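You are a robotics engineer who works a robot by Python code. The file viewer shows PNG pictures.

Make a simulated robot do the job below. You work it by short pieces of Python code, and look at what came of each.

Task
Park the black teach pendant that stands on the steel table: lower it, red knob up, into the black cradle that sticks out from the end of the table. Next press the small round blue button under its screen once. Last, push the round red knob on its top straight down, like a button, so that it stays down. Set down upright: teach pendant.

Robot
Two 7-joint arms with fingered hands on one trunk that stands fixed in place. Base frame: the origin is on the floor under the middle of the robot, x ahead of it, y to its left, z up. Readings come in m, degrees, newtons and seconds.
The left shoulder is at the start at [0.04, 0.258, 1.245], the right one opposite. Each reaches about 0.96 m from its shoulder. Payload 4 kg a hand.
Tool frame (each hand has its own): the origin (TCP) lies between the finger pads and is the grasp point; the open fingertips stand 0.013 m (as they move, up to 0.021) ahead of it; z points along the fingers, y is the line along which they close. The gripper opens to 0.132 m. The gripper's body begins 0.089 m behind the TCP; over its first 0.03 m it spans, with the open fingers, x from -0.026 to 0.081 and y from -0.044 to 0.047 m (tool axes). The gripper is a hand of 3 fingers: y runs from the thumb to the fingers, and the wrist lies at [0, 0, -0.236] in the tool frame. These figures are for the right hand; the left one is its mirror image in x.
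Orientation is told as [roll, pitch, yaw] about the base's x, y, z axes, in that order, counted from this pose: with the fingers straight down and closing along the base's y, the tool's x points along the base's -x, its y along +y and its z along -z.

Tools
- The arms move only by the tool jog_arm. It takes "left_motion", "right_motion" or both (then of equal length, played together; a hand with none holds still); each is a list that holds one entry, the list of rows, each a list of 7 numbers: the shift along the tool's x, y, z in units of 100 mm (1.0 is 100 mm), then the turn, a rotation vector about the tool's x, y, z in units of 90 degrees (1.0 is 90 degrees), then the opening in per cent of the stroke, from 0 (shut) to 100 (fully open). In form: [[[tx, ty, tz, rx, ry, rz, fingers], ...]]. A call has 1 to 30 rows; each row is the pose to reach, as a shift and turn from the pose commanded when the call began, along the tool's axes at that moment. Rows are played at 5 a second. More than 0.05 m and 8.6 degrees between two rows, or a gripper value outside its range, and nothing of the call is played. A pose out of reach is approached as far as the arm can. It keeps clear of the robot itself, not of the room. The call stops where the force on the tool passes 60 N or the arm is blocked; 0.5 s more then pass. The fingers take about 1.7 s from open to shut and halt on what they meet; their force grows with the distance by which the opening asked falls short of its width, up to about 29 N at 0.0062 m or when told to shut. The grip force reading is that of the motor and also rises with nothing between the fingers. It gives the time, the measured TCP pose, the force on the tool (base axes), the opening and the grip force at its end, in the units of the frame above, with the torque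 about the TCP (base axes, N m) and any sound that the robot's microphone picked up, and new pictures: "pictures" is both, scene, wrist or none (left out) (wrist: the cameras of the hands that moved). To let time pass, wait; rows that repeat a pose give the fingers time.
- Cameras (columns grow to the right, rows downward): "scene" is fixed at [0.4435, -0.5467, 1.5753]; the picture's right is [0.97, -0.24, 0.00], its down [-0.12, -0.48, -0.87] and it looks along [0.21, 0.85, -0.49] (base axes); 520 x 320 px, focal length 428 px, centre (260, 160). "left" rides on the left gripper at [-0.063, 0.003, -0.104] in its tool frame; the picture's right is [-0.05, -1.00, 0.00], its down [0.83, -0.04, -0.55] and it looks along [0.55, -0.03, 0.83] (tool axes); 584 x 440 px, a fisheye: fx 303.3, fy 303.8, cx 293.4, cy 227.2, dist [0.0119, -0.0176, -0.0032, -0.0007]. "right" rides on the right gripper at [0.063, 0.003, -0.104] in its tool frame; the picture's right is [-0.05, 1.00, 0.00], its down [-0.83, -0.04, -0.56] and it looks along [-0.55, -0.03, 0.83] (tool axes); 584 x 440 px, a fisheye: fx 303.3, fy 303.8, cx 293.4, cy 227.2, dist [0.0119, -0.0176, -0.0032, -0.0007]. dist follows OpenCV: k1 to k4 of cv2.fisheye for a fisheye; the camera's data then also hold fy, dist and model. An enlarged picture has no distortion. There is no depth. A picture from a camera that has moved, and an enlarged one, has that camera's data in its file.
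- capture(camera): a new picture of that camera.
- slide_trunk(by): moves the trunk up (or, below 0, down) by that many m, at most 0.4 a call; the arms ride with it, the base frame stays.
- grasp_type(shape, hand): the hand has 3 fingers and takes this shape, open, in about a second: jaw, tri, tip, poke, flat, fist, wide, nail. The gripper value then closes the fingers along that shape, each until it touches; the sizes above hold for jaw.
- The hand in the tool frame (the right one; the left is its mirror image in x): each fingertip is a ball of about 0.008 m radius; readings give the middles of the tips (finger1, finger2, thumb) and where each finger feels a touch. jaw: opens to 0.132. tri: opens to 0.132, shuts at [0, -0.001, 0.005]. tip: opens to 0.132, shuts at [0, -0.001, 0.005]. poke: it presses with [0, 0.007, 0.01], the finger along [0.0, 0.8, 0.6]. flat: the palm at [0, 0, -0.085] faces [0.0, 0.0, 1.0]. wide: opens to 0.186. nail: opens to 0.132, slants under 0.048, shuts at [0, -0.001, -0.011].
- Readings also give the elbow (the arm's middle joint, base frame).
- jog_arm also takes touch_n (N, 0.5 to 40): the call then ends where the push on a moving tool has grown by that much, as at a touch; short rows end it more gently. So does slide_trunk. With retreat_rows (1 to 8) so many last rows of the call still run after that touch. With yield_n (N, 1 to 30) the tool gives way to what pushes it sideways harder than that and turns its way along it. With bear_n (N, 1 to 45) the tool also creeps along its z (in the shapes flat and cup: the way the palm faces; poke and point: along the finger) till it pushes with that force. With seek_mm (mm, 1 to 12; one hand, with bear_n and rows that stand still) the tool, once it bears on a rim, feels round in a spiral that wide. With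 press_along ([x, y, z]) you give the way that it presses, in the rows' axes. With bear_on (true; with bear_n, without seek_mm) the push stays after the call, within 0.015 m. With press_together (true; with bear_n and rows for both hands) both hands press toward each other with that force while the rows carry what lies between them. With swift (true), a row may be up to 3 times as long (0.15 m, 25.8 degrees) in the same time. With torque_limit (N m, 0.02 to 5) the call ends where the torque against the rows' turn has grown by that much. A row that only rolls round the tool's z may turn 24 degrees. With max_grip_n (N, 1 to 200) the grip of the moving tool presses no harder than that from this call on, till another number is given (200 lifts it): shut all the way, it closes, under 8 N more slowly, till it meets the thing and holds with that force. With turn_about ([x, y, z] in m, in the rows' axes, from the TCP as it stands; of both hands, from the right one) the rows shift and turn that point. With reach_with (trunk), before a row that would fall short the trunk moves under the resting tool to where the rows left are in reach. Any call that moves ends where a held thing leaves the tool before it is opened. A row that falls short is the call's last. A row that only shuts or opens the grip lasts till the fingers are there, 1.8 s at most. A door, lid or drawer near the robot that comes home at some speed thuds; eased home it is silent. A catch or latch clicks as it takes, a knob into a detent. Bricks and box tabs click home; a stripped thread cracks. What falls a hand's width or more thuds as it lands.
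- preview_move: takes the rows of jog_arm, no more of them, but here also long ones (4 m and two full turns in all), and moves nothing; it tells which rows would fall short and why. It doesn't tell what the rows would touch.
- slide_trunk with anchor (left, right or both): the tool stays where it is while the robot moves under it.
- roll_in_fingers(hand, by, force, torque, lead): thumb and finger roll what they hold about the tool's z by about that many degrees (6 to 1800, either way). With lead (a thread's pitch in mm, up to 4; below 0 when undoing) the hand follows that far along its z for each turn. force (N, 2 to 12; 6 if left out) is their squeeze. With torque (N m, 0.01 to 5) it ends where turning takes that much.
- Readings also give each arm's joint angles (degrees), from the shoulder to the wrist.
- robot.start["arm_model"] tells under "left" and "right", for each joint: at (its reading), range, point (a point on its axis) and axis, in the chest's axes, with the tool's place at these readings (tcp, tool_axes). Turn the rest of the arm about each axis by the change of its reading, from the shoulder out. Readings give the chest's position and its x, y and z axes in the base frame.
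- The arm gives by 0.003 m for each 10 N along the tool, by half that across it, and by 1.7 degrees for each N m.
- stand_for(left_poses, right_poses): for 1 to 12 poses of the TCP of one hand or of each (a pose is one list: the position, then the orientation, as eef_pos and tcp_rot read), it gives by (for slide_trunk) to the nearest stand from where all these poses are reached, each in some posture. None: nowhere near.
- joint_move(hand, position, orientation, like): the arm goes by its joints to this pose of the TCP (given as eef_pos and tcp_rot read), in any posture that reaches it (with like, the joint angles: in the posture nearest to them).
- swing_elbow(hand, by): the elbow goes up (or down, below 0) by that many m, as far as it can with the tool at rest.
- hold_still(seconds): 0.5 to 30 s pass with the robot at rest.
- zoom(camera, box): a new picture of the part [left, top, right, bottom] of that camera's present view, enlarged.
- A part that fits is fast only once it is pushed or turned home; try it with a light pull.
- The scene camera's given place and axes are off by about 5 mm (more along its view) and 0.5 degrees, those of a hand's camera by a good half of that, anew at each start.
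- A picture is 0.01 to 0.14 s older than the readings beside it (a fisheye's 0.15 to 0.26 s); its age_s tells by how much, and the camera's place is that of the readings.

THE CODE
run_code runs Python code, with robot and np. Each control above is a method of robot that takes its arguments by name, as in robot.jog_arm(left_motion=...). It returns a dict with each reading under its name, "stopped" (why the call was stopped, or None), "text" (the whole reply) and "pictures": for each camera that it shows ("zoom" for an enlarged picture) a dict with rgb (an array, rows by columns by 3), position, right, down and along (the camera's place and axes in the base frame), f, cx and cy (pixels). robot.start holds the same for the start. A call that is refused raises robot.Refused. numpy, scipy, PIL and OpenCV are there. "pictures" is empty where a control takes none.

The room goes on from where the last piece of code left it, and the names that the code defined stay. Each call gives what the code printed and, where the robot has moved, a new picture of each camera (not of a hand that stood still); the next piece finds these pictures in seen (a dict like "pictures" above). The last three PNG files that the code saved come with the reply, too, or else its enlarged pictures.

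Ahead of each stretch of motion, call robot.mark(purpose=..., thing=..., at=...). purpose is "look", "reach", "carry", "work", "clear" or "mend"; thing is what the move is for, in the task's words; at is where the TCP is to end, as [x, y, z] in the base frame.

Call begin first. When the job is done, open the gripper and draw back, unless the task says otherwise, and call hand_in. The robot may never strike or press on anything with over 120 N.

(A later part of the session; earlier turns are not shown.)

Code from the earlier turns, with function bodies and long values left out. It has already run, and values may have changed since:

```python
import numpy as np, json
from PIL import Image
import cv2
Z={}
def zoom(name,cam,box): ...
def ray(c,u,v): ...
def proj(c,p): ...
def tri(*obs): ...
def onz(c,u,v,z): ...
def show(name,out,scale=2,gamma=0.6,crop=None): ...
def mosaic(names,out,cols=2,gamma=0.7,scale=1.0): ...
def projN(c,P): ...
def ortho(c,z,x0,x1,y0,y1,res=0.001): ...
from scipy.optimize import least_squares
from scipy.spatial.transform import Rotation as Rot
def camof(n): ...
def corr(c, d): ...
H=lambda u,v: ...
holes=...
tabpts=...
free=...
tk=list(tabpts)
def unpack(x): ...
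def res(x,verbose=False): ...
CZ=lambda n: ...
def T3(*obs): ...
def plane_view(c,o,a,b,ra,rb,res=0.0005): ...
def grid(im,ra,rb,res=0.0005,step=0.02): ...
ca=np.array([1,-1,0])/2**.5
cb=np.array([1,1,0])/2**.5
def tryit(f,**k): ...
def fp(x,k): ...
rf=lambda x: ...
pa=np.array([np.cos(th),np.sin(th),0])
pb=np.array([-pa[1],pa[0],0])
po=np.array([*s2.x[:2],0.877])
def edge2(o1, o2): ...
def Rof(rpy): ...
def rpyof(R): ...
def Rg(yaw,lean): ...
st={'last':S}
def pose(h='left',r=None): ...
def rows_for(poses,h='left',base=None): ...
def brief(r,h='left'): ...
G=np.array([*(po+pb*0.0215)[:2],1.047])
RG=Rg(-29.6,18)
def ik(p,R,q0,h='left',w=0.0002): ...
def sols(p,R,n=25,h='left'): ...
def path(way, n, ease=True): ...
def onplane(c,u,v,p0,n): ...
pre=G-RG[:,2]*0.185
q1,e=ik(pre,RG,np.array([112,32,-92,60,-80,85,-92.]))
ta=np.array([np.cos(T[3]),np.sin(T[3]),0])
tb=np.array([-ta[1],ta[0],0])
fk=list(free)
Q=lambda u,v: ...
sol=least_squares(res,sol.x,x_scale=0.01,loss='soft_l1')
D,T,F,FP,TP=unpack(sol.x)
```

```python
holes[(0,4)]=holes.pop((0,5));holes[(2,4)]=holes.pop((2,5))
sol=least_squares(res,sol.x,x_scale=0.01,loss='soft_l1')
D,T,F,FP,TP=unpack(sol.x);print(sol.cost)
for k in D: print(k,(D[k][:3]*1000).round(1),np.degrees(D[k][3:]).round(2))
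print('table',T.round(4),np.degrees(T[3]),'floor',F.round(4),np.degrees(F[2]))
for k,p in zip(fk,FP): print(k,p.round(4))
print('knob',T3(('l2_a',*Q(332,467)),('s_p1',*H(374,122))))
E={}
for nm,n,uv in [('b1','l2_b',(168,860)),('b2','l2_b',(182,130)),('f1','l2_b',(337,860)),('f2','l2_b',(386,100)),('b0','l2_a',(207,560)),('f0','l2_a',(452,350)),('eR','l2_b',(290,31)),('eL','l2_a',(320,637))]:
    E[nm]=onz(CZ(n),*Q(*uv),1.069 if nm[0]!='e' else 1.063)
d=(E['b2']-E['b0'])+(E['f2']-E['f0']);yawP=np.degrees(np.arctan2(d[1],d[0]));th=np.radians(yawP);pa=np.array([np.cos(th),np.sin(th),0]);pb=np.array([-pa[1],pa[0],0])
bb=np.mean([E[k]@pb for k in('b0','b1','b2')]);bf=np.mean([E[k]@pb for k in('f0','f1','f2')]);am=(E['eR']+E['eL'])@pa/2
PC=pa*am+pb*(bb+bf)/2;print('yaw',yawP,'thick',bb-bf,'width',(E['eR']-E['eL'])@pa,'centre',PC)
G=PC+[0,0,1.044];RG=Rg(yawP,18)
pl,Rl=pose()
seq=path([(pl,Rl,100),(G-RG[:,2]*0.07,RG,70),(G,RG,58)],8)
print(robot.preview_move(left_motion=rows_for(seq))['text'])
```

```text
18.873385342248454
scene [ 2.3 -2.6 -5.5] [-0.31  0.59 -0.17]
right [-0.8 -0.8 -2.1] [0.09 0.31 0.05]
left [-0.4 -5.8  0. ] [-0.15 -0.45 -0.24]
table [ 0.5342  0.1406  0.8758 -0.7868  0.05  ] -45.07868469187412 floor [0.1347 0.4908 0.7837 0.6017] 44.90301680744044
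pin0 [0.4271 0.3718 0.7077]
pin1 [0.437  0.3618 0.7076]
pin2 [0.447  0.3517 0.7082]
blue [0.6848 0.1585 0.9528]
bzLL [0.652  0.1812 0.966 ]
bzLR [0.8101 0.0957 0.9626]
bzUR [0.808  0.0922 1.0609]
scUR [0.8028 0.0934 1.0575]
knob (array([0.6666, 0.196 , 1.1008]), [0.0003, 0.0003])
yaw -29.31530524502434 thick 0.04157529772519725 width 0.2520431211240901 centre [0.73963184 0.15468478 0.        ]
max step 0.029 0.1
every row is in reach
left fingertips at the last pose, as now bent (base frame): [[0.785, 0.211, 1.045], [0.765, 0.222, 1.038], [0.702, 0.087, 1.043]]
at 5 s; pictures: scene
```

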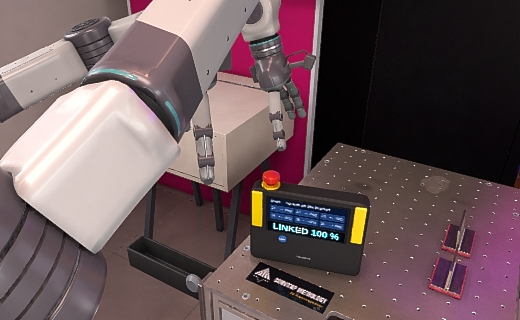

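```python
robot.mark(purpose='reach',thing='teach pendant',at=G.round(4).tolist())
r=robot.jog_arm(left_motion=rows_for(seq));st['last']=r;brief(r)
```

```text
stopped: None | t 7.7
  eef_pos [0.7389, 0.1521, 1.0478]
  tcp_rot [-0.1, -18.1, -29.3]
  ft_force [0.7, -0.9, 0.4]
  ft_torque [-0.01, -0.01, -0.03]
  opening 0.0765
  gripper_force 0.1
  fingertips [[-0.0116, 0.0468, 0.0056], [0.0119, 0.0463, 0.0049], [-0.0002, -0.0467, 0.0044]]
  joint angles [99.2, 28.1, -93.4, 55.7, -85.8, 72.4, -91.8]
  elbow [0.3546, 0.3897, 1.2659]
  chest [0.0066, 0.001, 1.2503]
  * left joints allow a turn about the tool's z of [80.0, -260.0]
at 8 s; pictures: scene, left
```

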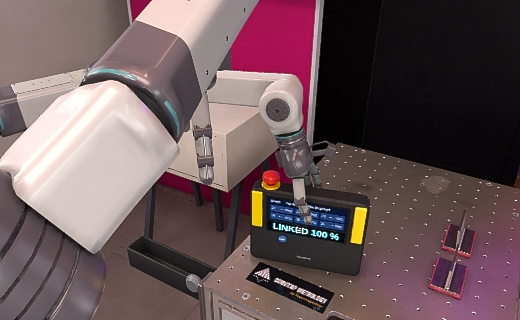

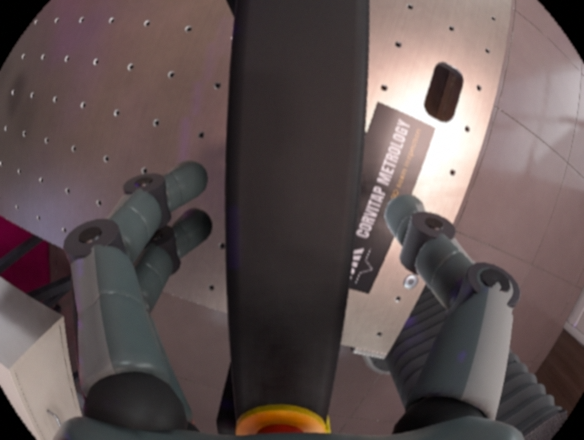

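```python
Z['l3']=seen['left'];zoom('l3_a','left',[160,90,440,370]);show('l3_a','a.png',1.5,0.6)
c=CZ('l3_a');pl,Rl=pose()
im=(255*(c['rgb']/255.)**0.6).astype(np.uint8);im=cv2.resize(im,None,fx=1.5,fy=1.5,interpolation=cv2.INTER_CUBIC)
def dot(im,c,p,s=1.5,col=(0,255,0),rad=2):
    u=proj(c,p)*s;cv2.circle(im,(int(round(u[0]-.5)),int(round(u[1]-.5))),rad,col,1)
for a in np.arange(-0.06,0.07,0.01):
    for b in(-0.0208,0.0208): dot(im,c,PC+pa*a+pb*b+[0,0,1.069])
for t in st['last']['left_fingertips']:
    p=pl+Rl@np.array(t);dist=(p-c['position'])@c['along'];dot(im,c,p,col=(255,255,0),rad=int(0.008*c['f']/dist*1.5))
for i in range(0,9):
    for j in range(0,8): dot(im,c,T[:3]+T[4]*(i*ta+j*tb),col=(255,0,0))
Image.fromarray(im).save('a.png')
zoom('s3','scene',[260,160,360,240]);show('s3','b.png',2,0.7)
```

```text
l3_a {'position': [0.7635, 0.1419, 1.1656], 'right': [-0.4455, -0.8951, 0.0158], 'down': [-0.8607, 0.433, 0.2679], 'along': [-0.2466, 0.1057, -0.9634], 'f': 537.7, 'cx': 275.6, 'cy': 284.9, 'age_s': 0.172, 'rgb': (584, 584, 3)}
s3 {'position': [0.4435, -0.5467, 1.5753], 'right': [0.9701, -0.2426, 0.0], 'down': [-0.1188, -0.4753, -0.8718], 'along': [0.2115, 0.8458, -0.4899], 'f': 1710.8, 'cx': 60.0, 'cy': 0.0, 'age_s': 0.107, 'rgb': (320, 520, 3)}
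at 8 s; pictures: a.png, b.png
```

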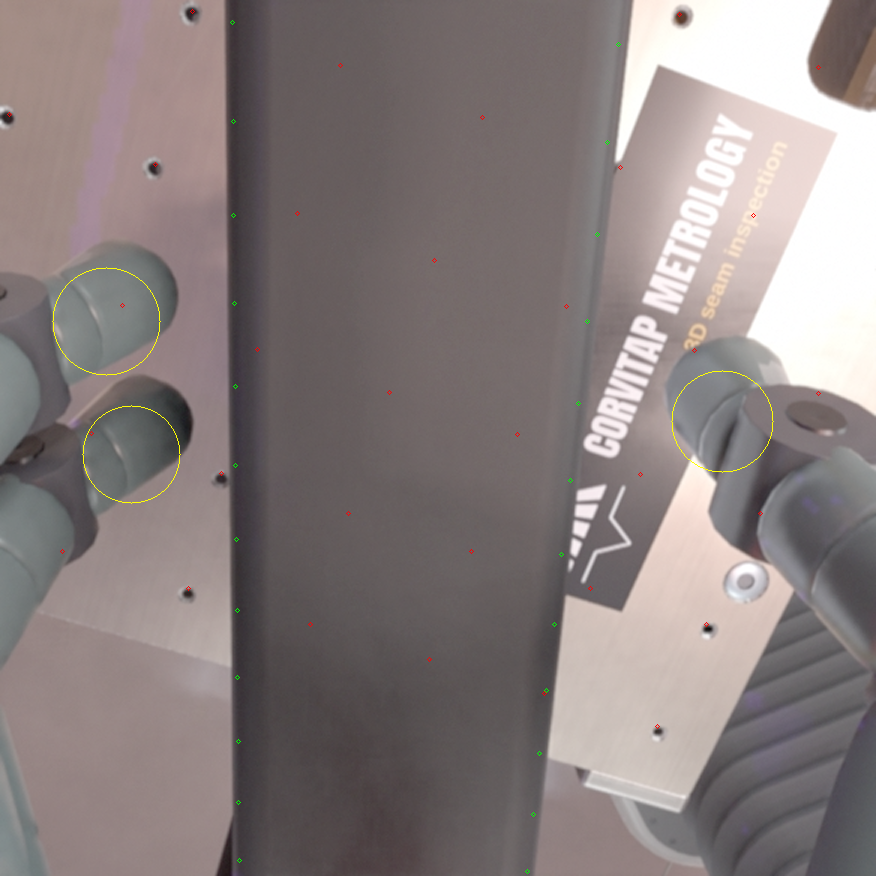

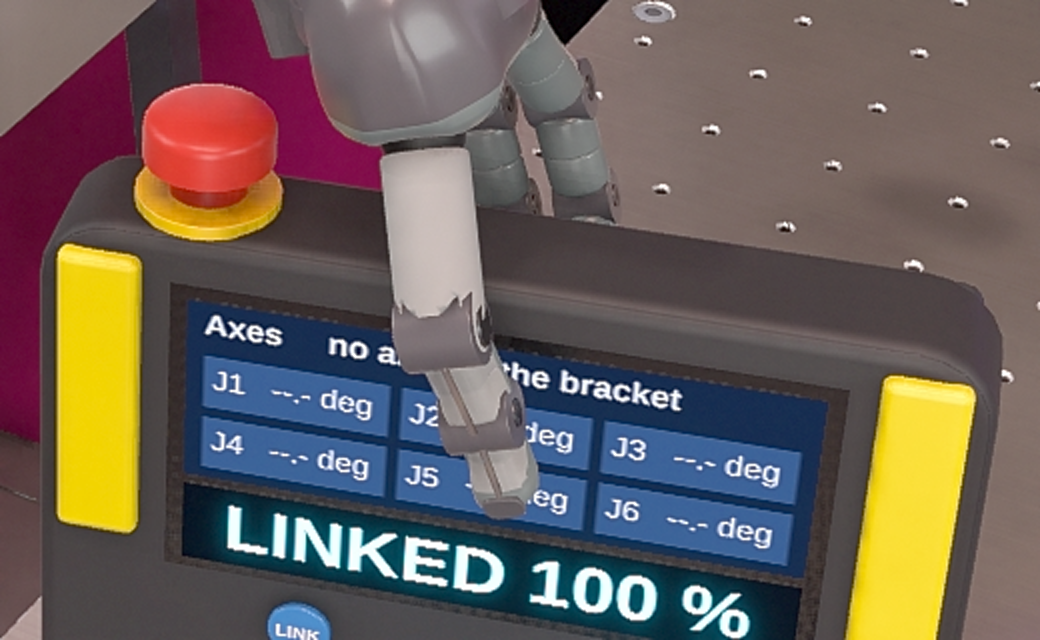

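```python
tipobs=[]
tp=[pl+Rl@np.array(t) for t in st['last']['left_fingertips']]
tipobs+=[(tp[0],'l3_a',*Q(122,296),4),(tp[1],'l3_a',*Q(141,427),4),(tp[2],'l3_a',*Q(718,388),4),(tp[2],'s3',*H(506,489),2.5)]
def nearest_hole(n,u,v):
    p=onz(CZ(n),u,v,T[2]);ij=((p-T[:3])@ta/T[4],(p-T[:3])@tb/T[4]);return (int(round(ij[0])),int(round(ij[1]))),np.round(ij,2)
for uv in [(658,733),(708,629),(188,594),(221,479),(153,168),(191,13),(682,17),(6,117)]:
    ij,f=nearest_hole('l3_a',*Q(*uv));print(uv,ij,f);holes.setdefault(ij,[]).append(('l3_a',*Q(*uv)))
tabpts['A'].append(('l3_a',*Q(746,581)));tabpts['c1'].append(('l3_a',*Q(622,611)));tabpts['c3'].append(('l3_a',*Q(658,66)));tabpts['c4'].append(('l3_a',*Q(837,133)))
def res2(x,verbose=False):
    # each picture pose also has its own small error (the readings are rounded and noisy)
    D,T,F,FP,TP=unpack(x);r=list(res(x,verbose))
    for p,n,u,v,s in tipobs:
        e=proj(corr(Z[n],D[camof(n)]),p)-[u,v];r.extend(e/s)
        if verbose: print('tip',n,e.round(1))
    return np.array(r)
sol=least_squares(res2,sol.x,x_scale=0.01,loss='soft_l1',f_scale=2);res2(sol.x,True)
D,T,F,FP,TP=unpack(sol.x);print(sol.cost)
for k in D: print(k,(D[k][:3]*1000).round(1),np.degrees(D[k][3:]).round(2))
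print('table',T.round(4),np.degrees(T[3]),'floor',F.round(4),np.degrees(F[2]))
for k,p in zip(fk,FP): print(k,p.round(4))
print('knob',T3(('l2_a',*Q(332,467)),('s_p1',*H(374,122))))
zt=T[2]+0.1935
for nm,n,uv in [('b1','l2_b',(168,860)),('b2','l2_b',(182,130)),('f1','l2_b',(337,860)),('f2','l2_b',(386,100)),('b0','l2_a',(207,560)),('f0','l2_a',(452,350)),('eR','l2_b',(290,31)),('eL','l2_a',(320,637)),('b3','l3_a',(226,20)),('b4','l3_a',(233,860)),('f3','l3_a',(631,20)),('f4','l3_a',(535,860))]:
    E[nm]=onz(CZ(n),*Q(*uv),zt if nm[0]!='e' else zt-0.006);print(nm,((E[nm]-pl)@pa).round(4),((E[nm]-pl)@pb).round(4))
```

```text
(658, 733) (0, 0) [-0.05 -0.03]
(708, 629) (1, 0) [ 0.97 -0.03]
(188, 594) (0, 4) [-0.05  3.99]
(221, 479) (1, 4) [0.96 3.99]
(153, 168) (3, 5) [2.98 5.01]
(191, 13) (4, 5) [3.99 5.01]
(682, 17) (5, 2) [4.99 1.98]
(6, 117) (3, 6) [2.98 6.02]
(0, 0) l3_a [-0.  -1.2]
(0, 3) l_t [1.2 0.7]
(8, 1) l2_b [ 0.2 -1.3]
('f', 0, 1) r_f [-1.6  0.7]
('f', 0, -1) l_f [-2.4  0.1]
bzLR r_p2 [0.4 1.8]
tip l3_a [-3.9 -3.5]
tip l3_a [-1.1 -2.2]
tip l3_a [-1.6  2.6]
tip s3 [-1.5 -3.9]
37.771194818733704
scene [  2.1 -11.5  -0.2] [-0.47  0.36 -0.25]
right [ 3.3  1.8 -6.9] [ 0.18  0.29 -0.2 ]
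left [-0.7 -1.1 -3.3] [-0.26 -0.35 -0.36]
table [ 0.5316  0.1423  0.8847 -0.7835  0.0496] -44.891941128231366 floor [0.1288 0.491  0.7869 0.6038] 45.0857635942077
pin0 [0.4241 0.3716 0.7168]
pin1 [0.434  0.3617 0.7167]
pin2 [0.4441 0.3517 0.7172]
blue [0.6809 0.1608 0.961 ]
bzLL [0.6484 0.1833 0.974 ]
bzLR [0.8054 0.0989 0.9706]
bzUR [0.8035 0.0956 1.0683]
scUR [0.7984 0.0968 1.0649]
knob (array([0.6632, 0.1977, 1.1078]), [0.0007, 0.0007])
b1 -0.0481 0.0225
b2 0.098 0.0238
f1 -0.0463 -0.0183
f2 0.105 -0.0173
b0 -0.1132 0.023
f0 -0.0738 -0.0176
eR 0.1186 0.0026
eL -0.1291 0.0023
b3 0.0449 0.0232
b4 -0.0598 0.0232
f3 0.0472 -0.018
f4 -0.0579 -0.0182
at 8 s; pictures: none, as the robot has not moved
```

```python
DB={k:v.copy() for k,v in D.items()};solB=sol.x.copy()
pl,Rl=pose()
G2=pl+pb*0.0025-pa*0.002+[0,0,-0.002]
robot.mark(purpose='reach',thing='teach pendant',at=G2.round(4).tolist())
r=robot.jog_arm(left_motion=rows_for([(G2,Rl,48),(G2,Rl,38),(G2,Rl,0),(G2,Rl,0)]));st['last']=r;brief(r)
```

```text
stopped: None | t 9.4
  eef_pos [0.7379, 0.1556, 1.0442]
  tcp_rot [-0.1, -18.1, -29.3]
  ft_force [-0.1, -0.5, -0.2]
  ft_torque [0.06, -0.04, 0.02]
  opening 0.0396
  gripper_force 28.6
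  fingertips [[-0.0115, 0.0267, 0.0051], [0.0121, 0.0264, 0.0049], [-0.0002, -0.0258, 0.0028]]
  joint angles [99.0, 28.6, -93.4, 56.2, -85.9, 72.2, -91.8]
  elbow [0.3517, 0.3926, 1.2696]
  chest [0.0066, 0.001, 1.2503]
  * left_mean force [-0.03, 0.13, 0.26]
  * left_touch [[-0.0123, 0.0226, 0.0048], [0.0121, 0.0225, 0.0052], [0.0004, -0.0205, 0.0026]]
  * right_mean force [-0.09, -0.31, -0.06]
  * left joints allow a turn about the tool's z of [80.0, -260.0]
at 9 s; pictures: scene, left
```

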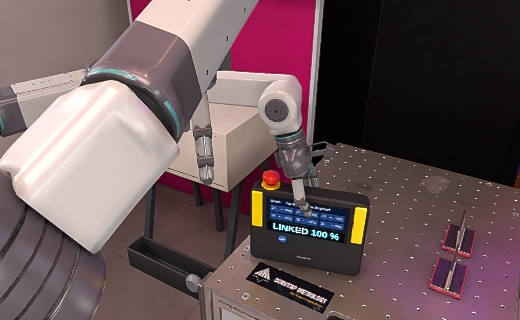

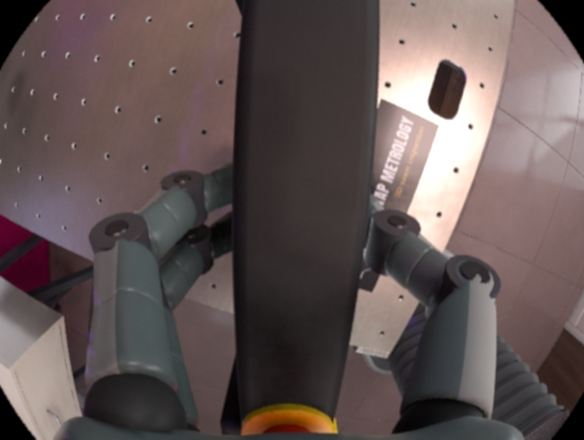

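```python
Z['l4']=seen['left'];pG,RGm=pose();rG=st['last']
robot.mark(purpose='carry',thing='teach pendant',at=[0.436,0.362,0.876])
seq=[(pG+[0,0,dz]-pa*da,RGm,0) for dz,da in ((0.005,0),(0.016,0),(0.031,0.001),(0.043,0.005))]
r=robot.jog_arm(left_motion=rows_for(seq));st['last']=r;brief(r)
```

```text
stopped: None | t 11.4
  eef_pos [0.7308, 0.1588, 1.0871]
  tcp_rot [-0.2, -18.1, -29.3]
  ft_force [0.2, 0.2, -11.6]
  ft_torque [-0.02, -0.03, 0.02]
  opening 0.0388
  gripper_force 29.1
  fingertips [[-0.0115, 0.0267, 0.0051], [0.0121, 0.0264, 0.0049], [-0.0002, -0.0258, 0.0028]]
  joint angles [104.0, 29.5, -94.6, 57.7, -83.1, 75.3, -91.2]
  elbow [0.3492, 0.3969, 1.2898]
  chest [0.0092, 0.0014, 1.2458]
  * left_touch [[-0.0116, 0.0223, 0.0055], [0.0126, 0.0213, 0.0046], [-0.0002, -0.0194, 0.0033]]
  * left joints allow a turn about the tool's z of [80.0, -260.0]
at 11 s; pictures: scene, left
```

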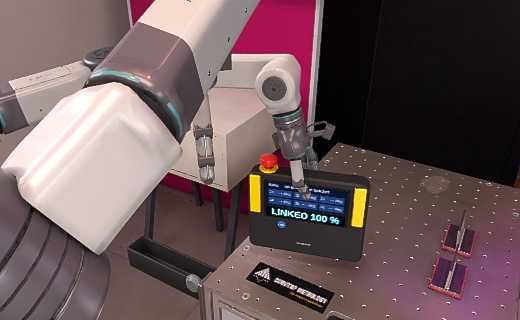

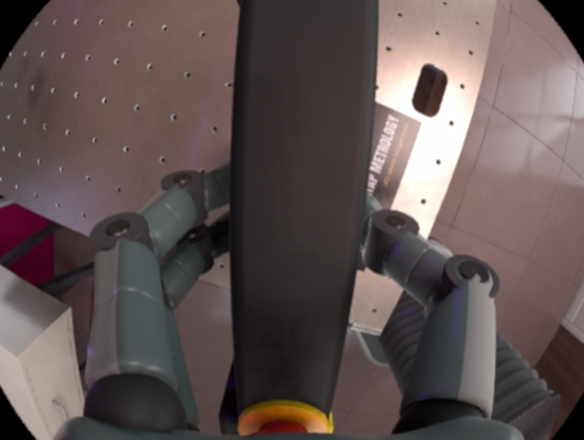

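```python
pl,Rl=pose()
def yawed(R,d): return Rot.from_euler('z',d,degrees=True).as_matrix()@R
dy=-45.0-yawP
C0=np.array([0.435,0.361,0])
way=[(pl,Rl,0),(C0+ca*0.11+cb*0.008+[0,0,1.09],yawed(Rl,dy*0.8),0),(C0+ca*0.025+[0,0,1.06],yawed(Rl,dy),0),(C0+[0,0,1.0],yawed(Rl,dy),0),(C0+[0,0,0.957],yawed(Rl,dy),0)]
seq=path(way,18)
for p,R,g in seq: print(((p-C0)@ca).round(3),((p-C0)@cb).round(3),p[2].round(3),rpyof(R).round(1))
pv=robot.preview_move(left_motion=rows_for(seq))['text'];print(pv)
if pv.startswith('every row'):
    r=robot.jog_arm(left_motion=rows_for(seq));st['last']=r;brief(r)
```

```text
max step 0.0344 1.7
0.343 0.063 1.087 [ -0.2 -18.1 -29.9]
0.326 0.058 1.088 [ -0.2 -18.1 -30.9]
0.3 0.05 1.089 [ -0.2 -18.1 -32.4]
0.269 0.041 1.089 [ -0.2 -18.1 -34.1]
0.239 0.033 1.09 [ -0.2 -18.1 -35.8]
0.209 0.026 1.09 [ -0.2 -18.1 -37.3]
0.179 0.02 1.09 [ -0.2 -18.1 -38.8]
0.149 0.015 1.09 [ -0.2 -18.1 -40.1]
0.119 0.01 1.09 [ -0.2 -18.1 -41.4]
0.089 0.005 1.088 [ -0.2 -18.1 -42.8]
0.056 0.002 1.078 [ -0.2 -18.1 -44.1]
0.029 0.0 1.064 [ -0.2 -18.1 -44.9]
0.012 -0.0 1.042 [ -0.2 -18.1 -45. ]
0.001 -0.0 1.013 [ -0.2 -18.1 -45. ]
0.0 0.0 0.991 [ -0.2 -18.1 -45. ]
0.0 0.0 0.974 [ -0.2 -18.1 -45. ]
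0.0 0.0 0.963 [ -0.2 -18.1 -45. ]
0.0 0.0 0.957 [ -0.2 -18.1 -45. ]
every row is in reach
left fingertips at the last pose, as now bent (base frame): [[0.465, 0.37, 0.956], [0.449, 0.386, 0.948], [0.419, 0.341, 0.954]]
stopped: None | t 16.1
  eef_pos [0.4349, 0.3599, 0.9558]
  tcp_rot [-0.4, -18.2, -45.0]
  ft_force [-0.1, -0.4, -11.7]
  ft_torque [0.02, -0.07, 0.01]
  opening 0.038
  gripper_force 29.1
  fingertips [[-0.0115, 0.0267, 0.0051], [0.0121, 0.0264, 0.0049], [-0.0002, -0.0258, 0.0028]]
  joint angles [90.7, 91.6, -96.6, 116.4, -87.8, 62.9, -112.1]
  elbow [0.0628, 0.5972, 1.242]
  chest [0.0044, 0.0021, 1.2496]
  * left_touch [[-0.0118, 0.0221, 0.0047], [0.0116, 0.0222, 0.0041], [-0.0001, -0.0197, 0.003]]
  * left joints allow a turn about the tool's z of [60.0, -280.0]
at 16 s; pictures: scene, left
```

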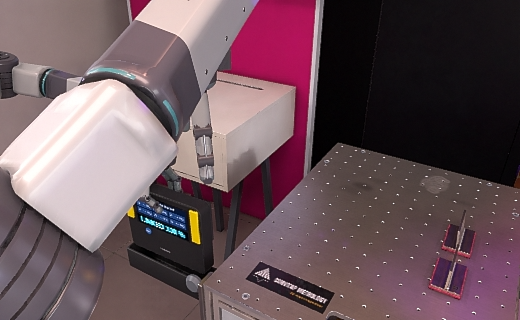

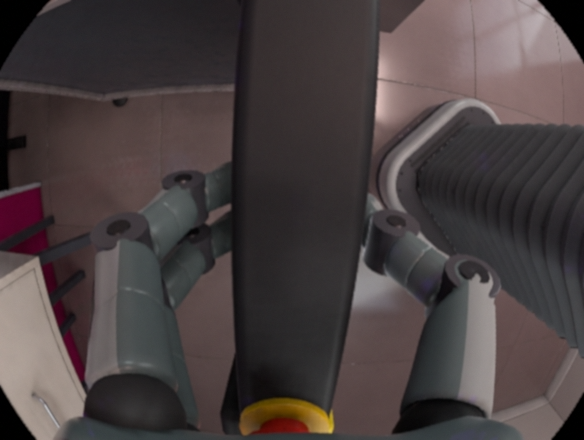

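```python
zoom('s5','scene',[110,185,240,305]);zoom('r5','right',[395,10,535,150])
show('s5','a.png',2.5,0.55);show('r5','b.png',2,0.55)
```

```text
s5 {'position': [0.4435, -0.5467, 1.5753], 'right': [0.9701, -0.2426, 0.0], 'down': [-0.1188, -0.4753, -0.8718], 'along': [0.2115, 0.8458, -0.4899], 'f': 1140.5, 'cx': 486.7, 'cy': -66.7, 'age_s': 0.092, 'rgb': (320, 520, 3)}
r5 {'position': [0.4274, -0.0275, 1.419], 'right': [0.0519, 0.9987, -0.0022], 'down': [0.8322, -0.042, 0.553], 'along': [0.5522, -0.0305, -0.8332], 'f': 546.5, 'cx': -194.6, 'cy': 714.8, 'age_s': 0.174, 'rgb': (584, 584, 3)}
at 16 s; pictures: a.png, b.png
```

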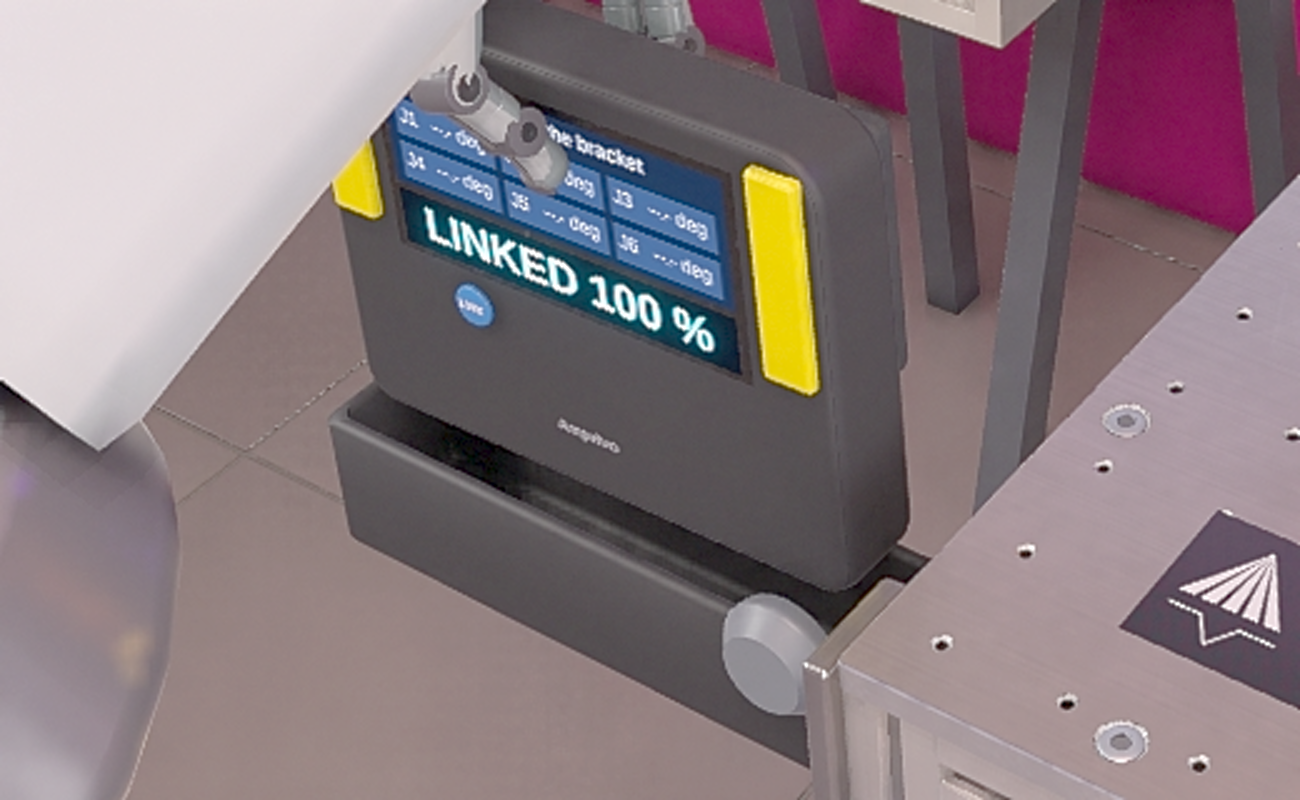

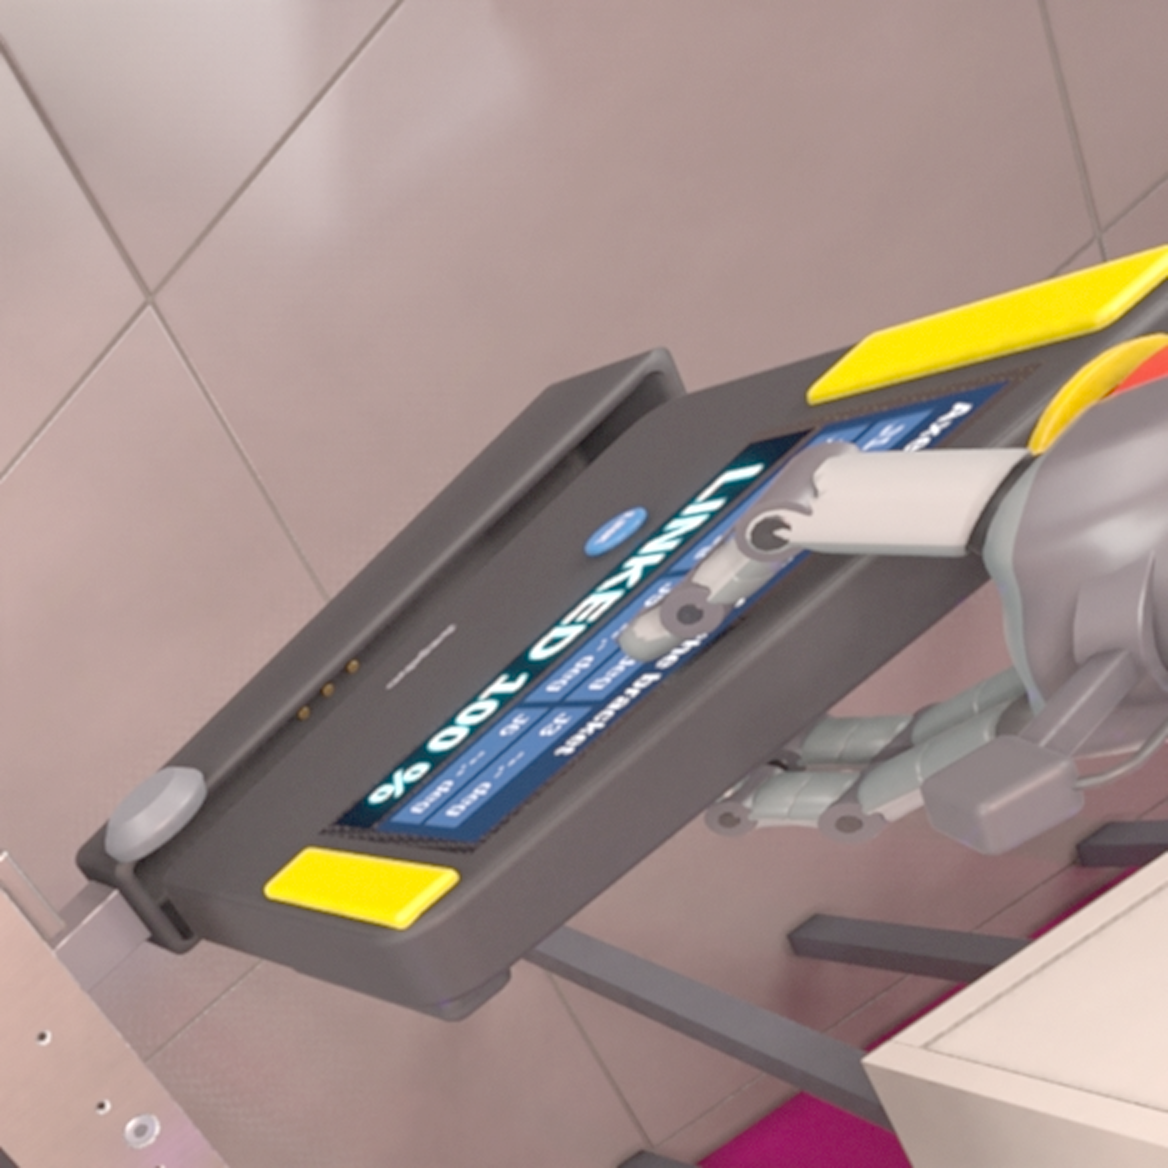

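```python
solA=least_squares(res,solB,x_scale=0.01,loss='soft_l1').x
zoom('l5','left',[160,160,440,440])
W=lambda u,v:(u/2.5,v/2.5)
start_obs={'iUL':('s_p1',*H(340,391)),'iUR':('s_p3',*H(579,365)),'iLL':('s_p2',166,88),'iLR':('s_p4',264,91),'bUL':('s_p1',*H(314,367)),'bUR':('s_p3',*H(611,348)),'bLR':('s_p4',277,99),'amp':('s_p2',378.5,255),'blue':('s_p2',253,143.5)}
now_obs=[('iLL','s5',*W(409,238)),('iLR','s5',*W(741,373)),('iUR','s5',*W(722,179)),('blue','s5',*W(473,305)),('amp','s5',*W(589,436)),('bLR','s5',*W(752,384)),('bUR','s5',*W(732,176)),
('iLL','r5',*H(766,437)),('iUL','r5',*H(1010,381)),('iLR','r5',*H(332,824)),('iUR','r5',*H(475,843)),('blue','r5',*H(613,531)),('amp','r5',*H(422,656)),('bUL','r5',*H(1043,364)),('bLR','r5',*H(317,834)),('bUR','r5',*H(474,854))]
def setcal(x):
    global D,T,F,FP,TP
    D,T,F,FP,TP=unpack(x)
def model():
    zt=T[2]+0.1935;E={}
    for nm,n,uv in [('b1','l2_b',(168,860)),('b2','l2_b',(182,130)),('f1','l2_b',(337,860)),('f2','l2_b',(386,100)),('b0','l2_a',(207,560)),('f0','l2_a',(452,350)),('eR','l2_b',(290,31)),('eL','l2_a',(320,637))]:
        E[nm]=onz(CZ(n),*Q(*uv),zt if nm[0]!='e' else zt-0.006)
    bm=np.mean([E[k]@pb for k in('b0','b1','b2','f0','f1','f2')]);am=(E['eR']+E['eL'])@pa/2
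    O=pa*am+pb*bm+[0,0,T[2]];M={}
    for k,(n,u,v) in start_obs.items():
        off=-0.0215-(0.003 if k=='blue' else 0)
        p=onplane(CZ(n),u,v,O+pb*off,pb)-O;M[k]=np.array([p@pa,p@pb,p[2]])
    return O,M
def cradle():
    cs=[T3(('l_c',*H(256,1072)),('r_c',*H(842,286)),('s_c',*H(172,200)))[0],T3(('l_c',*H(139,946)),('r_c',*H(902,426)),('s_c',*H(266,131)))[0],T3(('l_c',*H(754,300)),('r_c',*H(264,1003)))[0],T3(('l_c',*H(864,482)),('r_c',*H(190,912)))[0]]
    return np.mean(cs,0)
def fitp(M,obs,x0):
    f=lambda x: np.concatenate([proj(CZ(n),x[:3]+Rot.from_euler('xyz',x[3:],degrees=True).apply(M[k]))-[u,v] for k,n,u,v in obs])
    s=least_squares(f,x0,x_scale=[.01]*3+[1]*3,loss='soft_l1');return s.x,s.fun
for nm,x in (('A',solA),('B',solB)):
    setcal(x);O,M=model();Cr=cradle()
    print(nm,{k:(v*1000).round(1).tolist() for k,v in M.items()})
    xp,rs=fitp(M,now_obs,[0.435,0.361,0.79,0,0,-45]);d=xp[:3]-Cr
    print(' cradle',Cr.round(4),'pins',FP[1].round(4),'pend',xp.round(4),'rel a,b,z',np.round([d@ca,d@cb,d[2]],4),'rms',np.sqrt((rs**2).mean()).round(2))
    print(' from hand: ',(pose()[0]+yawed(np.eye(3),dy)@(O-pG)).round(4))
```

```text
l5 {'position': [0.4572, 0.3453, 1.0742], 'right': [-0.6724, -0.7399, 0.022], 'down': [-0.7094, 0.6527, 0.2658], 'along': [-0.2109, 0.1631, -0.9637], 'f': 475.0, 'cx': 275.0, 'cy': 126.0, 'age_s': 0.19, 'rgb': (584, 584, 3)}
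A {'iUL': [-83.4, -21.5, 179.6], 'iUR': [84.3, -21.5, 179.2], 'iLL': [-83.5, -21.5, 93.4], 'iLR': [84.6, -21.5, 93.0], 'bUL': [-88.2, -21.5, 183.9], 'bUR': [89.2, -21.5, 183.7], 'bLR': [89.4, -21.5, 90.4], 'amp': [-0.1, -21.5, 31.5], 'blue': [-49.2, -24.5, 77.0]}
 cradle [0.4346 0.357  0.7705] pins [0.434  0.3571 0.7136] pend [  0.4378   0.3489   0.7913  -1.5786  -2.3438 -45.2688] rel a,b,z [ 0.0079 -0.0035  0.0209] rms 1.8
 from hand:  [0.4307 0.3577 0.7925]
B {'iUL': [-83.9, -21.5, 179.8], 'iUR': [84.3, -21.5, 179.7], 'iLL': [-83.9, -21.5, 93.3], 'iLR': [84.6, -21.5, 93.3], 'bUL': [-88.7, -21.5, 184.1], 'bUR': [89.1, -21.5, 184.2], 'bLR': [89.5, -21.5, 90.7], 'amp': [-0.2, -21.5, 31.5], 'blue': [-49.6, -24.5, 76.9]}
 cradle [0.4346 0.3616 0.7737] pins [0.434  0.3617 0.7167] pend [  0.4378   0.3534   0.7949  -1.5389  -2.3191 -45.1921] rel a,b,z [ 0.0081 -0.0035  0.0212] rms 1.8
 from hand:  [0.4331 0.3619 0.7963]
at 16 s; pictures: 058_zoom.png
```

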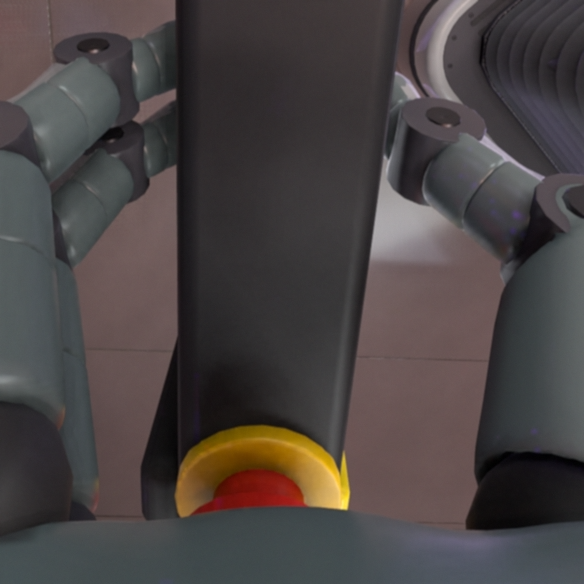

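```python
from scipy.ndimage import map_coordinates,gaussian_filter
setcal(solB);O,M=model();Cr=cradle()
zoom('s6','scene',[125,195,212,275]);zoom('r6','right',[410,45,510,130])
def gray(c,s): return gaussian_filter(np.sqrt(c['rgb'].astype(float).mean(2)),s)
def samp(g,c,P):
    uv=projN(c,P)-0.5;return map_coordinates(g,[uv[...,1],uv[...,0]],order=1,mode='nearest')
A_,Z_=np.meshgrid(np.arange(-0.094,0.094,0.001),np.arange(0.02,0.188,0.001))
Lp=np.stack([A_,np.full_like(A_,-0.0215),Z_],-1)
Rp0=np.array([pa,pb,[0,0,1]]).T
tex=samp(gray(Z['s_p'],0.8),CZ('s_p'),O+Lp@Rp0.T)
mask0=(Z_>0.088)|((np.abs(A_)<0.025)&(Z_<0.04))
def photofit(views,x0):
    def f(x,ret=False):
        P=x[:3]+Lp@Rot.from_euler('xyz',x[3:],degrees=True).as_matrix().T;out=[];ims=[]
        for n,g,m in views:
            w=samp(g,CZ(n),P);ims.append(w);a=w[m];b=tex[m]
            out.append((a-a.mean())/a.std()-(b-b.mean())/b.std())
        return ims if ret else np.concatenate(out)
    s=least_squares(f,x0,x_scale=[.001]*3+[.3]*3,loss='soft_l1',f_scale=0.5,diff_step=None);return s.x,f(s.x,True),s.cost
xp,rs=fitp(M,now_obs,[0.435,0.361,0.79,0,0,-45])
ms=mask0&~((A_<0.012)&(Z_>0.15))&~((A_<-0.07)&(Z_>0.14));mr=mask0&~((A_<0.012)&(Z_>0.112)&(Z_<0.19)&(A_>-0.085))
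views=[('s6',gray(Z['s6'],1.2),ms),('r6',gray(Z['r6'],1.2),mr)]
x2,ims,cost=photofit(views,xp);d=x2[:3]-Cr;print(x2.round(4),'rel',np.round([d@ca,d@cb,d[2]],4),cost)
for n,uvs in (('r5',[(353,666),(328,690),(304,713)]),):
    for p,uv in zip(FP[:3],uvs): print((proj(CZ(n),p)*2).round(1),uv)
nrm=lambda a:np.clip((a-a.min())/(a.max()-a.min())*255,0,255).astype(np.uint8)
Image.fromarray(cv2.resize(np.hstack([np.dstack([nrm(tex),nrm(i),nrm(i)])[::-1] for i in ims]),None,fx=3,fy=3)).save('c.png')
def outline(n,x,out,s=2):
    c=CZ(n);im=(255*(c['rgb']/255.)**0.55).astype(np.uint8);im=cv2.resize(im,None,fx=s,fy=s,interpolation=cv2.INTER_CUBIC);Rr=Rot.from_euler('xyz',x[3:],degrees=True).as_matrix()
    for b in(-0.0205,0.0205):
        for a in np.linspace(-0.126,0.126,26):
            for z in(0,0.198): dot(im,c,x[:3]+Rr@[a,b,z],s,rad=1)
        for z in np.linspace(0,0.198,20):
            for a in(-0.126,0.126): dot(im,c,x[:3]+Rr@[a,b,z],s,rad=1)
    for a in np.linspace(-0.132,0.132,27):
        for b in(-0.0265,0.0265): dot(im,c,Cr+ca*a+cb*b,s,col=(255,0,0),rad=1)
    Image.fromarray(im).save(out)
outline('s5',x2,'a.png',2.5);outline('r5',x2,'b.png',2)
```

```text
s6 {'position': [0.4435, -0.5467, 1.5753], 'right': [0.9701, -0.2426, 0.0], 'down': [-0.1188, -0.4753, -0.8718], 'along': [0.2115, 0.8458, -0.4899], 'f': 1710.8, 'cx': 626.0, 'cy': -140.0, 'age_s': 0.092, 'rgb': (320, 520, 3)}
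r6 {'position': [0.4274, -0.0275, 1.419], 'right': [0.0519, 0.9987, -0.0022], 'down': [0.8322, -0.042, 0.553], 'along': [0.5522, -0.0305, -0.8332], 'f': 934.3, 'cx': -391.8, 'cy': 864.3, 'age_s': 0.174, 'rgb': (584, 584, 3)}
[  0.4381   0.3519   0.7971  -1.34    -2.1968 -45.2558] rel [ 0.0092 -0.0044  0.0234] 940.5140217876315
[353.8 665.6] (353, 666)
[329. 689.] (328, 690)
[304.9 712.4] (304, 713)
at 16 s; pictures: c.png, a.png, b.png
```

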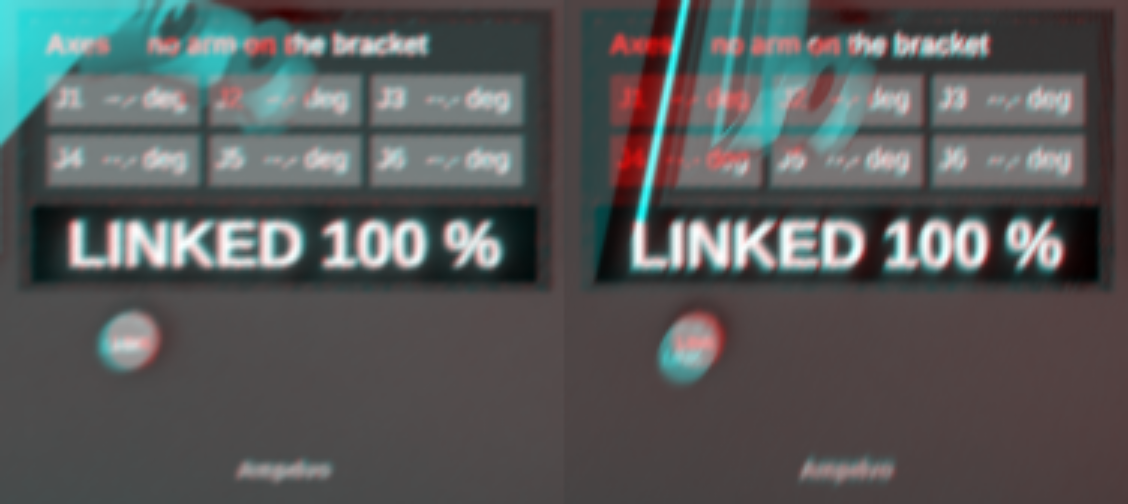

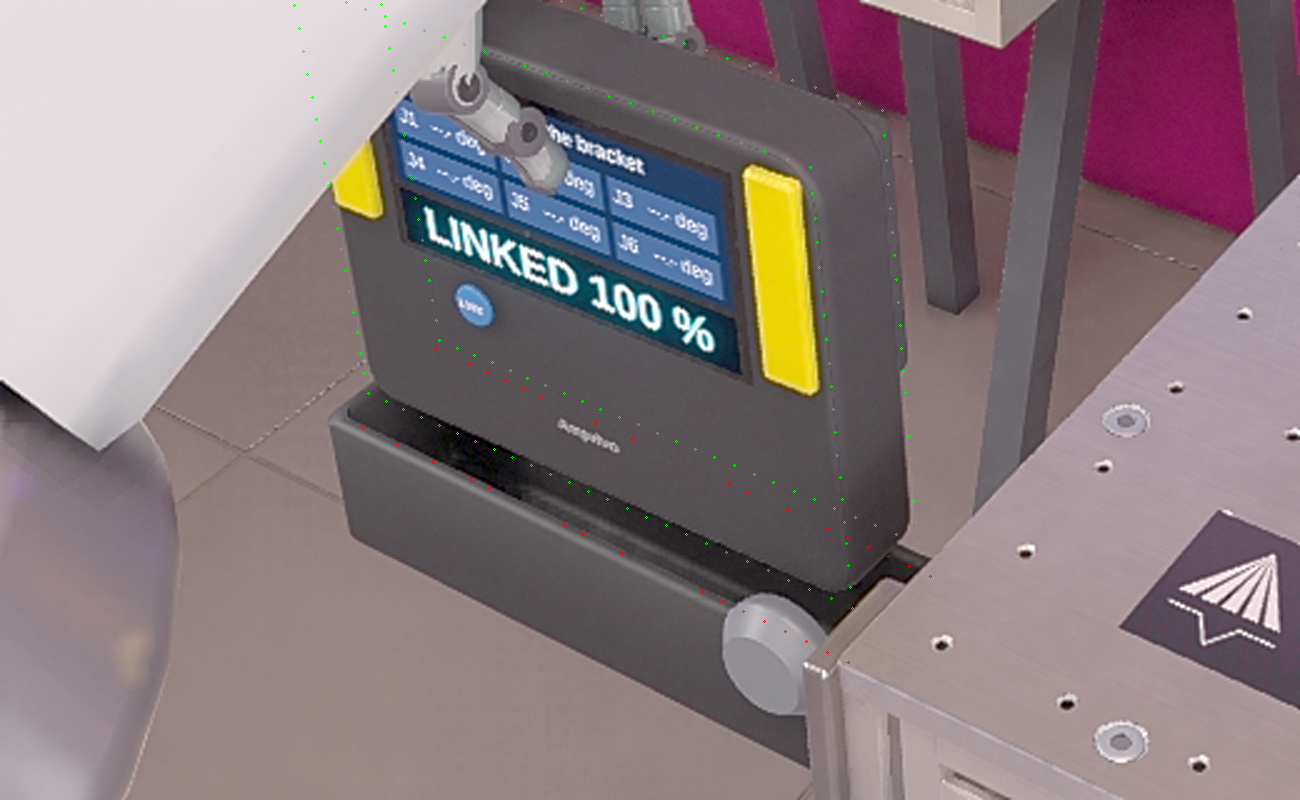

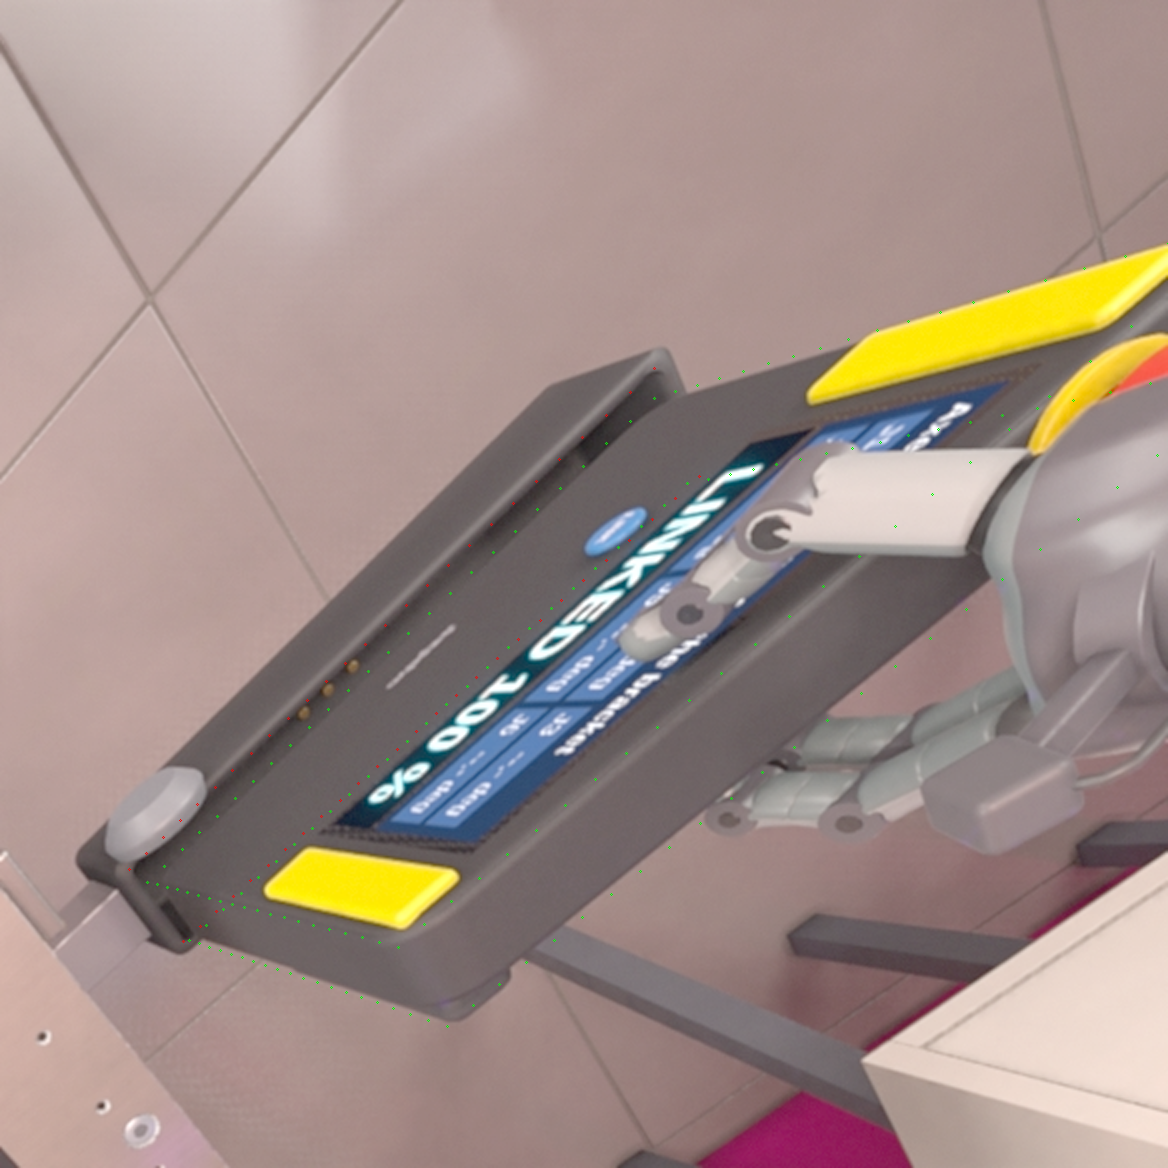

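```python
pl,Rl=pose()
xb=(x2+xp)/2
Rp=Rot.from_euler('xyz',xb[3:],degrees=True).as_matrix();Rt=Rot.from_euler('z',-45,degrees=True).as_matrix()
dR=Rt@Rp.T;Rn=dR@Rl;off=dR@(pl-xb[:3])
tgt=lambda h:Cr+[0,0,h]+off-ca*0.0005
print(pl,tgt(0.022),rpyof(Rn))
seq=[((pl+tgt(0.022))/2-[0,0,0.003],(Rot.from_rotvec(Rot.from_matrix(dR).as_rotvec()*0.6).as_matrix()@Rl),0),(tgt(0.014),Rn,0)]+[(tgt(h),Rn,0) for h in np.arange(0.009,-0.068,-0.005)]
robot.mark(purpose='carry',thing='teach pendant',at=tgt(-0.06).round(4).tolist())
r=robot.jog_arm(left_motion=rows_for(seq),touch_n=8);st['last']=r;brief(r);print(tgt(-0.06))
```

```text
[0.4349 0.3599 0.9558] [0.43280435 0.36185143 0.95571682] [  1.10623623 -15.94244238 -45.18998568]
stopped: stopped in row 18 (left hand): the force on the tool changed by as much as was asked; the commanded pose now lies on the row's line, as far along as the tool got | t 20.3
  eef_pos [0.4346, 0.3625, 0.8785]
  tcp_rot [1.2, -16.0, -45.0]
  ft_force [0.4, -0.4, -7.6]
  ft_torque [-0.08, 0.02, -0.02]
  opening 0.0376
  gripper_force 28.8
  fingertips [[-0.0116, 0.0258, 0.0057], [0.0124, 0.0262, 0.0046], [-0.0001, -0.0268, 0.0036]]
  joint angles [83.4, 87.1, -99.6, 113.1, -95.2, 55.2, -109.1]
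  elbow [0.0848, 0.594, 1.2287]
  chest [0.0046, 0.0022, 1.2495]
  * left_touch [[-0.012, 0.0212, 0.0046], [0.0123, 0.021, 0.0044], [0.0002, -0.0206, 0.0039]]
  * left joints allow a turn about the tool's z of [60.0, -280.0]
  * stopped in row 18 (left hand) the force on the tool changed by as much as was asked; the commanded pose now lies on the row's line, as far along as the tool got
[0.43280435 0.36185143 0.87371682]
at 20 s; pictures: scene, left
```

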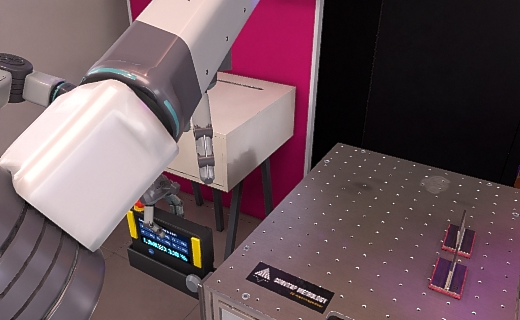

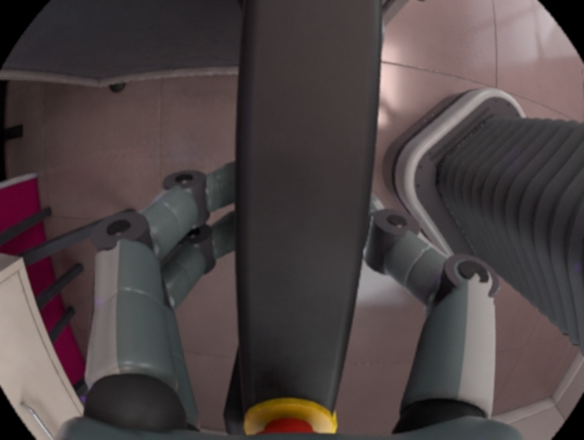

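```python
zoom('s7','scene',[120,205,220,300]);zoom('r7','right',[400,30,510,125])
x0=np.array([*(Cr+[0,0,-0.057]),0,0,-45.])
views=[('s7',gray(Z['s7'],2.5),ms),('r7',gray(Z['r7'],2.5),mr)]
x3,ims,cost=photofit(views,x0)
views=[('s7',gray(Z['s7'],1.1),ms),('r7',gray(Z['r7'],1.1),mr)]
x3,ims,cost=photofit(views,x3);d=x3[:3]-Cr;print(x3.round(4),'rel',np.round([d@ca,d@cb,d[2]],4),cost,'pins rel',(FP[1]-Cr).round(4))
Image.fromarray(cv2.resize(np.hstack([np.dstack([nrm(tex),nrm(i),nrm(i)])[::-1] for i in ims]),None,fx=3,fy=3)).save('c.png')
show('s7','a.png',2.5,0.55);show('r7','b.png',1.5,0.55)
```

```text
s7 {'position': [0.4435, -0.5467, 1.5753], 'right': [0.9701, -0.2426, 0.0], 'down': [-0.1188, -0.4753, -0.8718], 'along': [0.2115, 0.8458, -0.4899], 'f': 1440.7, 'cx': 563.2, 'cy': -151.6, 'age_s': 0.112, 'rgb': (320, 520, 3)}
r7 {'position': [0.4286, -0.0275, 1.4191], 'right': [0.051, 0.9987, -0.0022], 'down': [0.8333, -0.0413, 0.5512], 'along': [0.5504, -0.03, -0.8344], 'f': 828.9, 'cx': -316.1, 'cy': 852.1, 'age_s': 0.194, 'rgb': (584, 584, 3)}
[  0.4363   0.362    0.7203   0.6131  -0.0787 -44.6525] rel [ 0.0009  0.0015 -0.0534] 1460.6816631874424 pins rel [-0.0006  0.0002 -0.057 ]
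at 20 s; pictures: c.png, a.png, b.png
```

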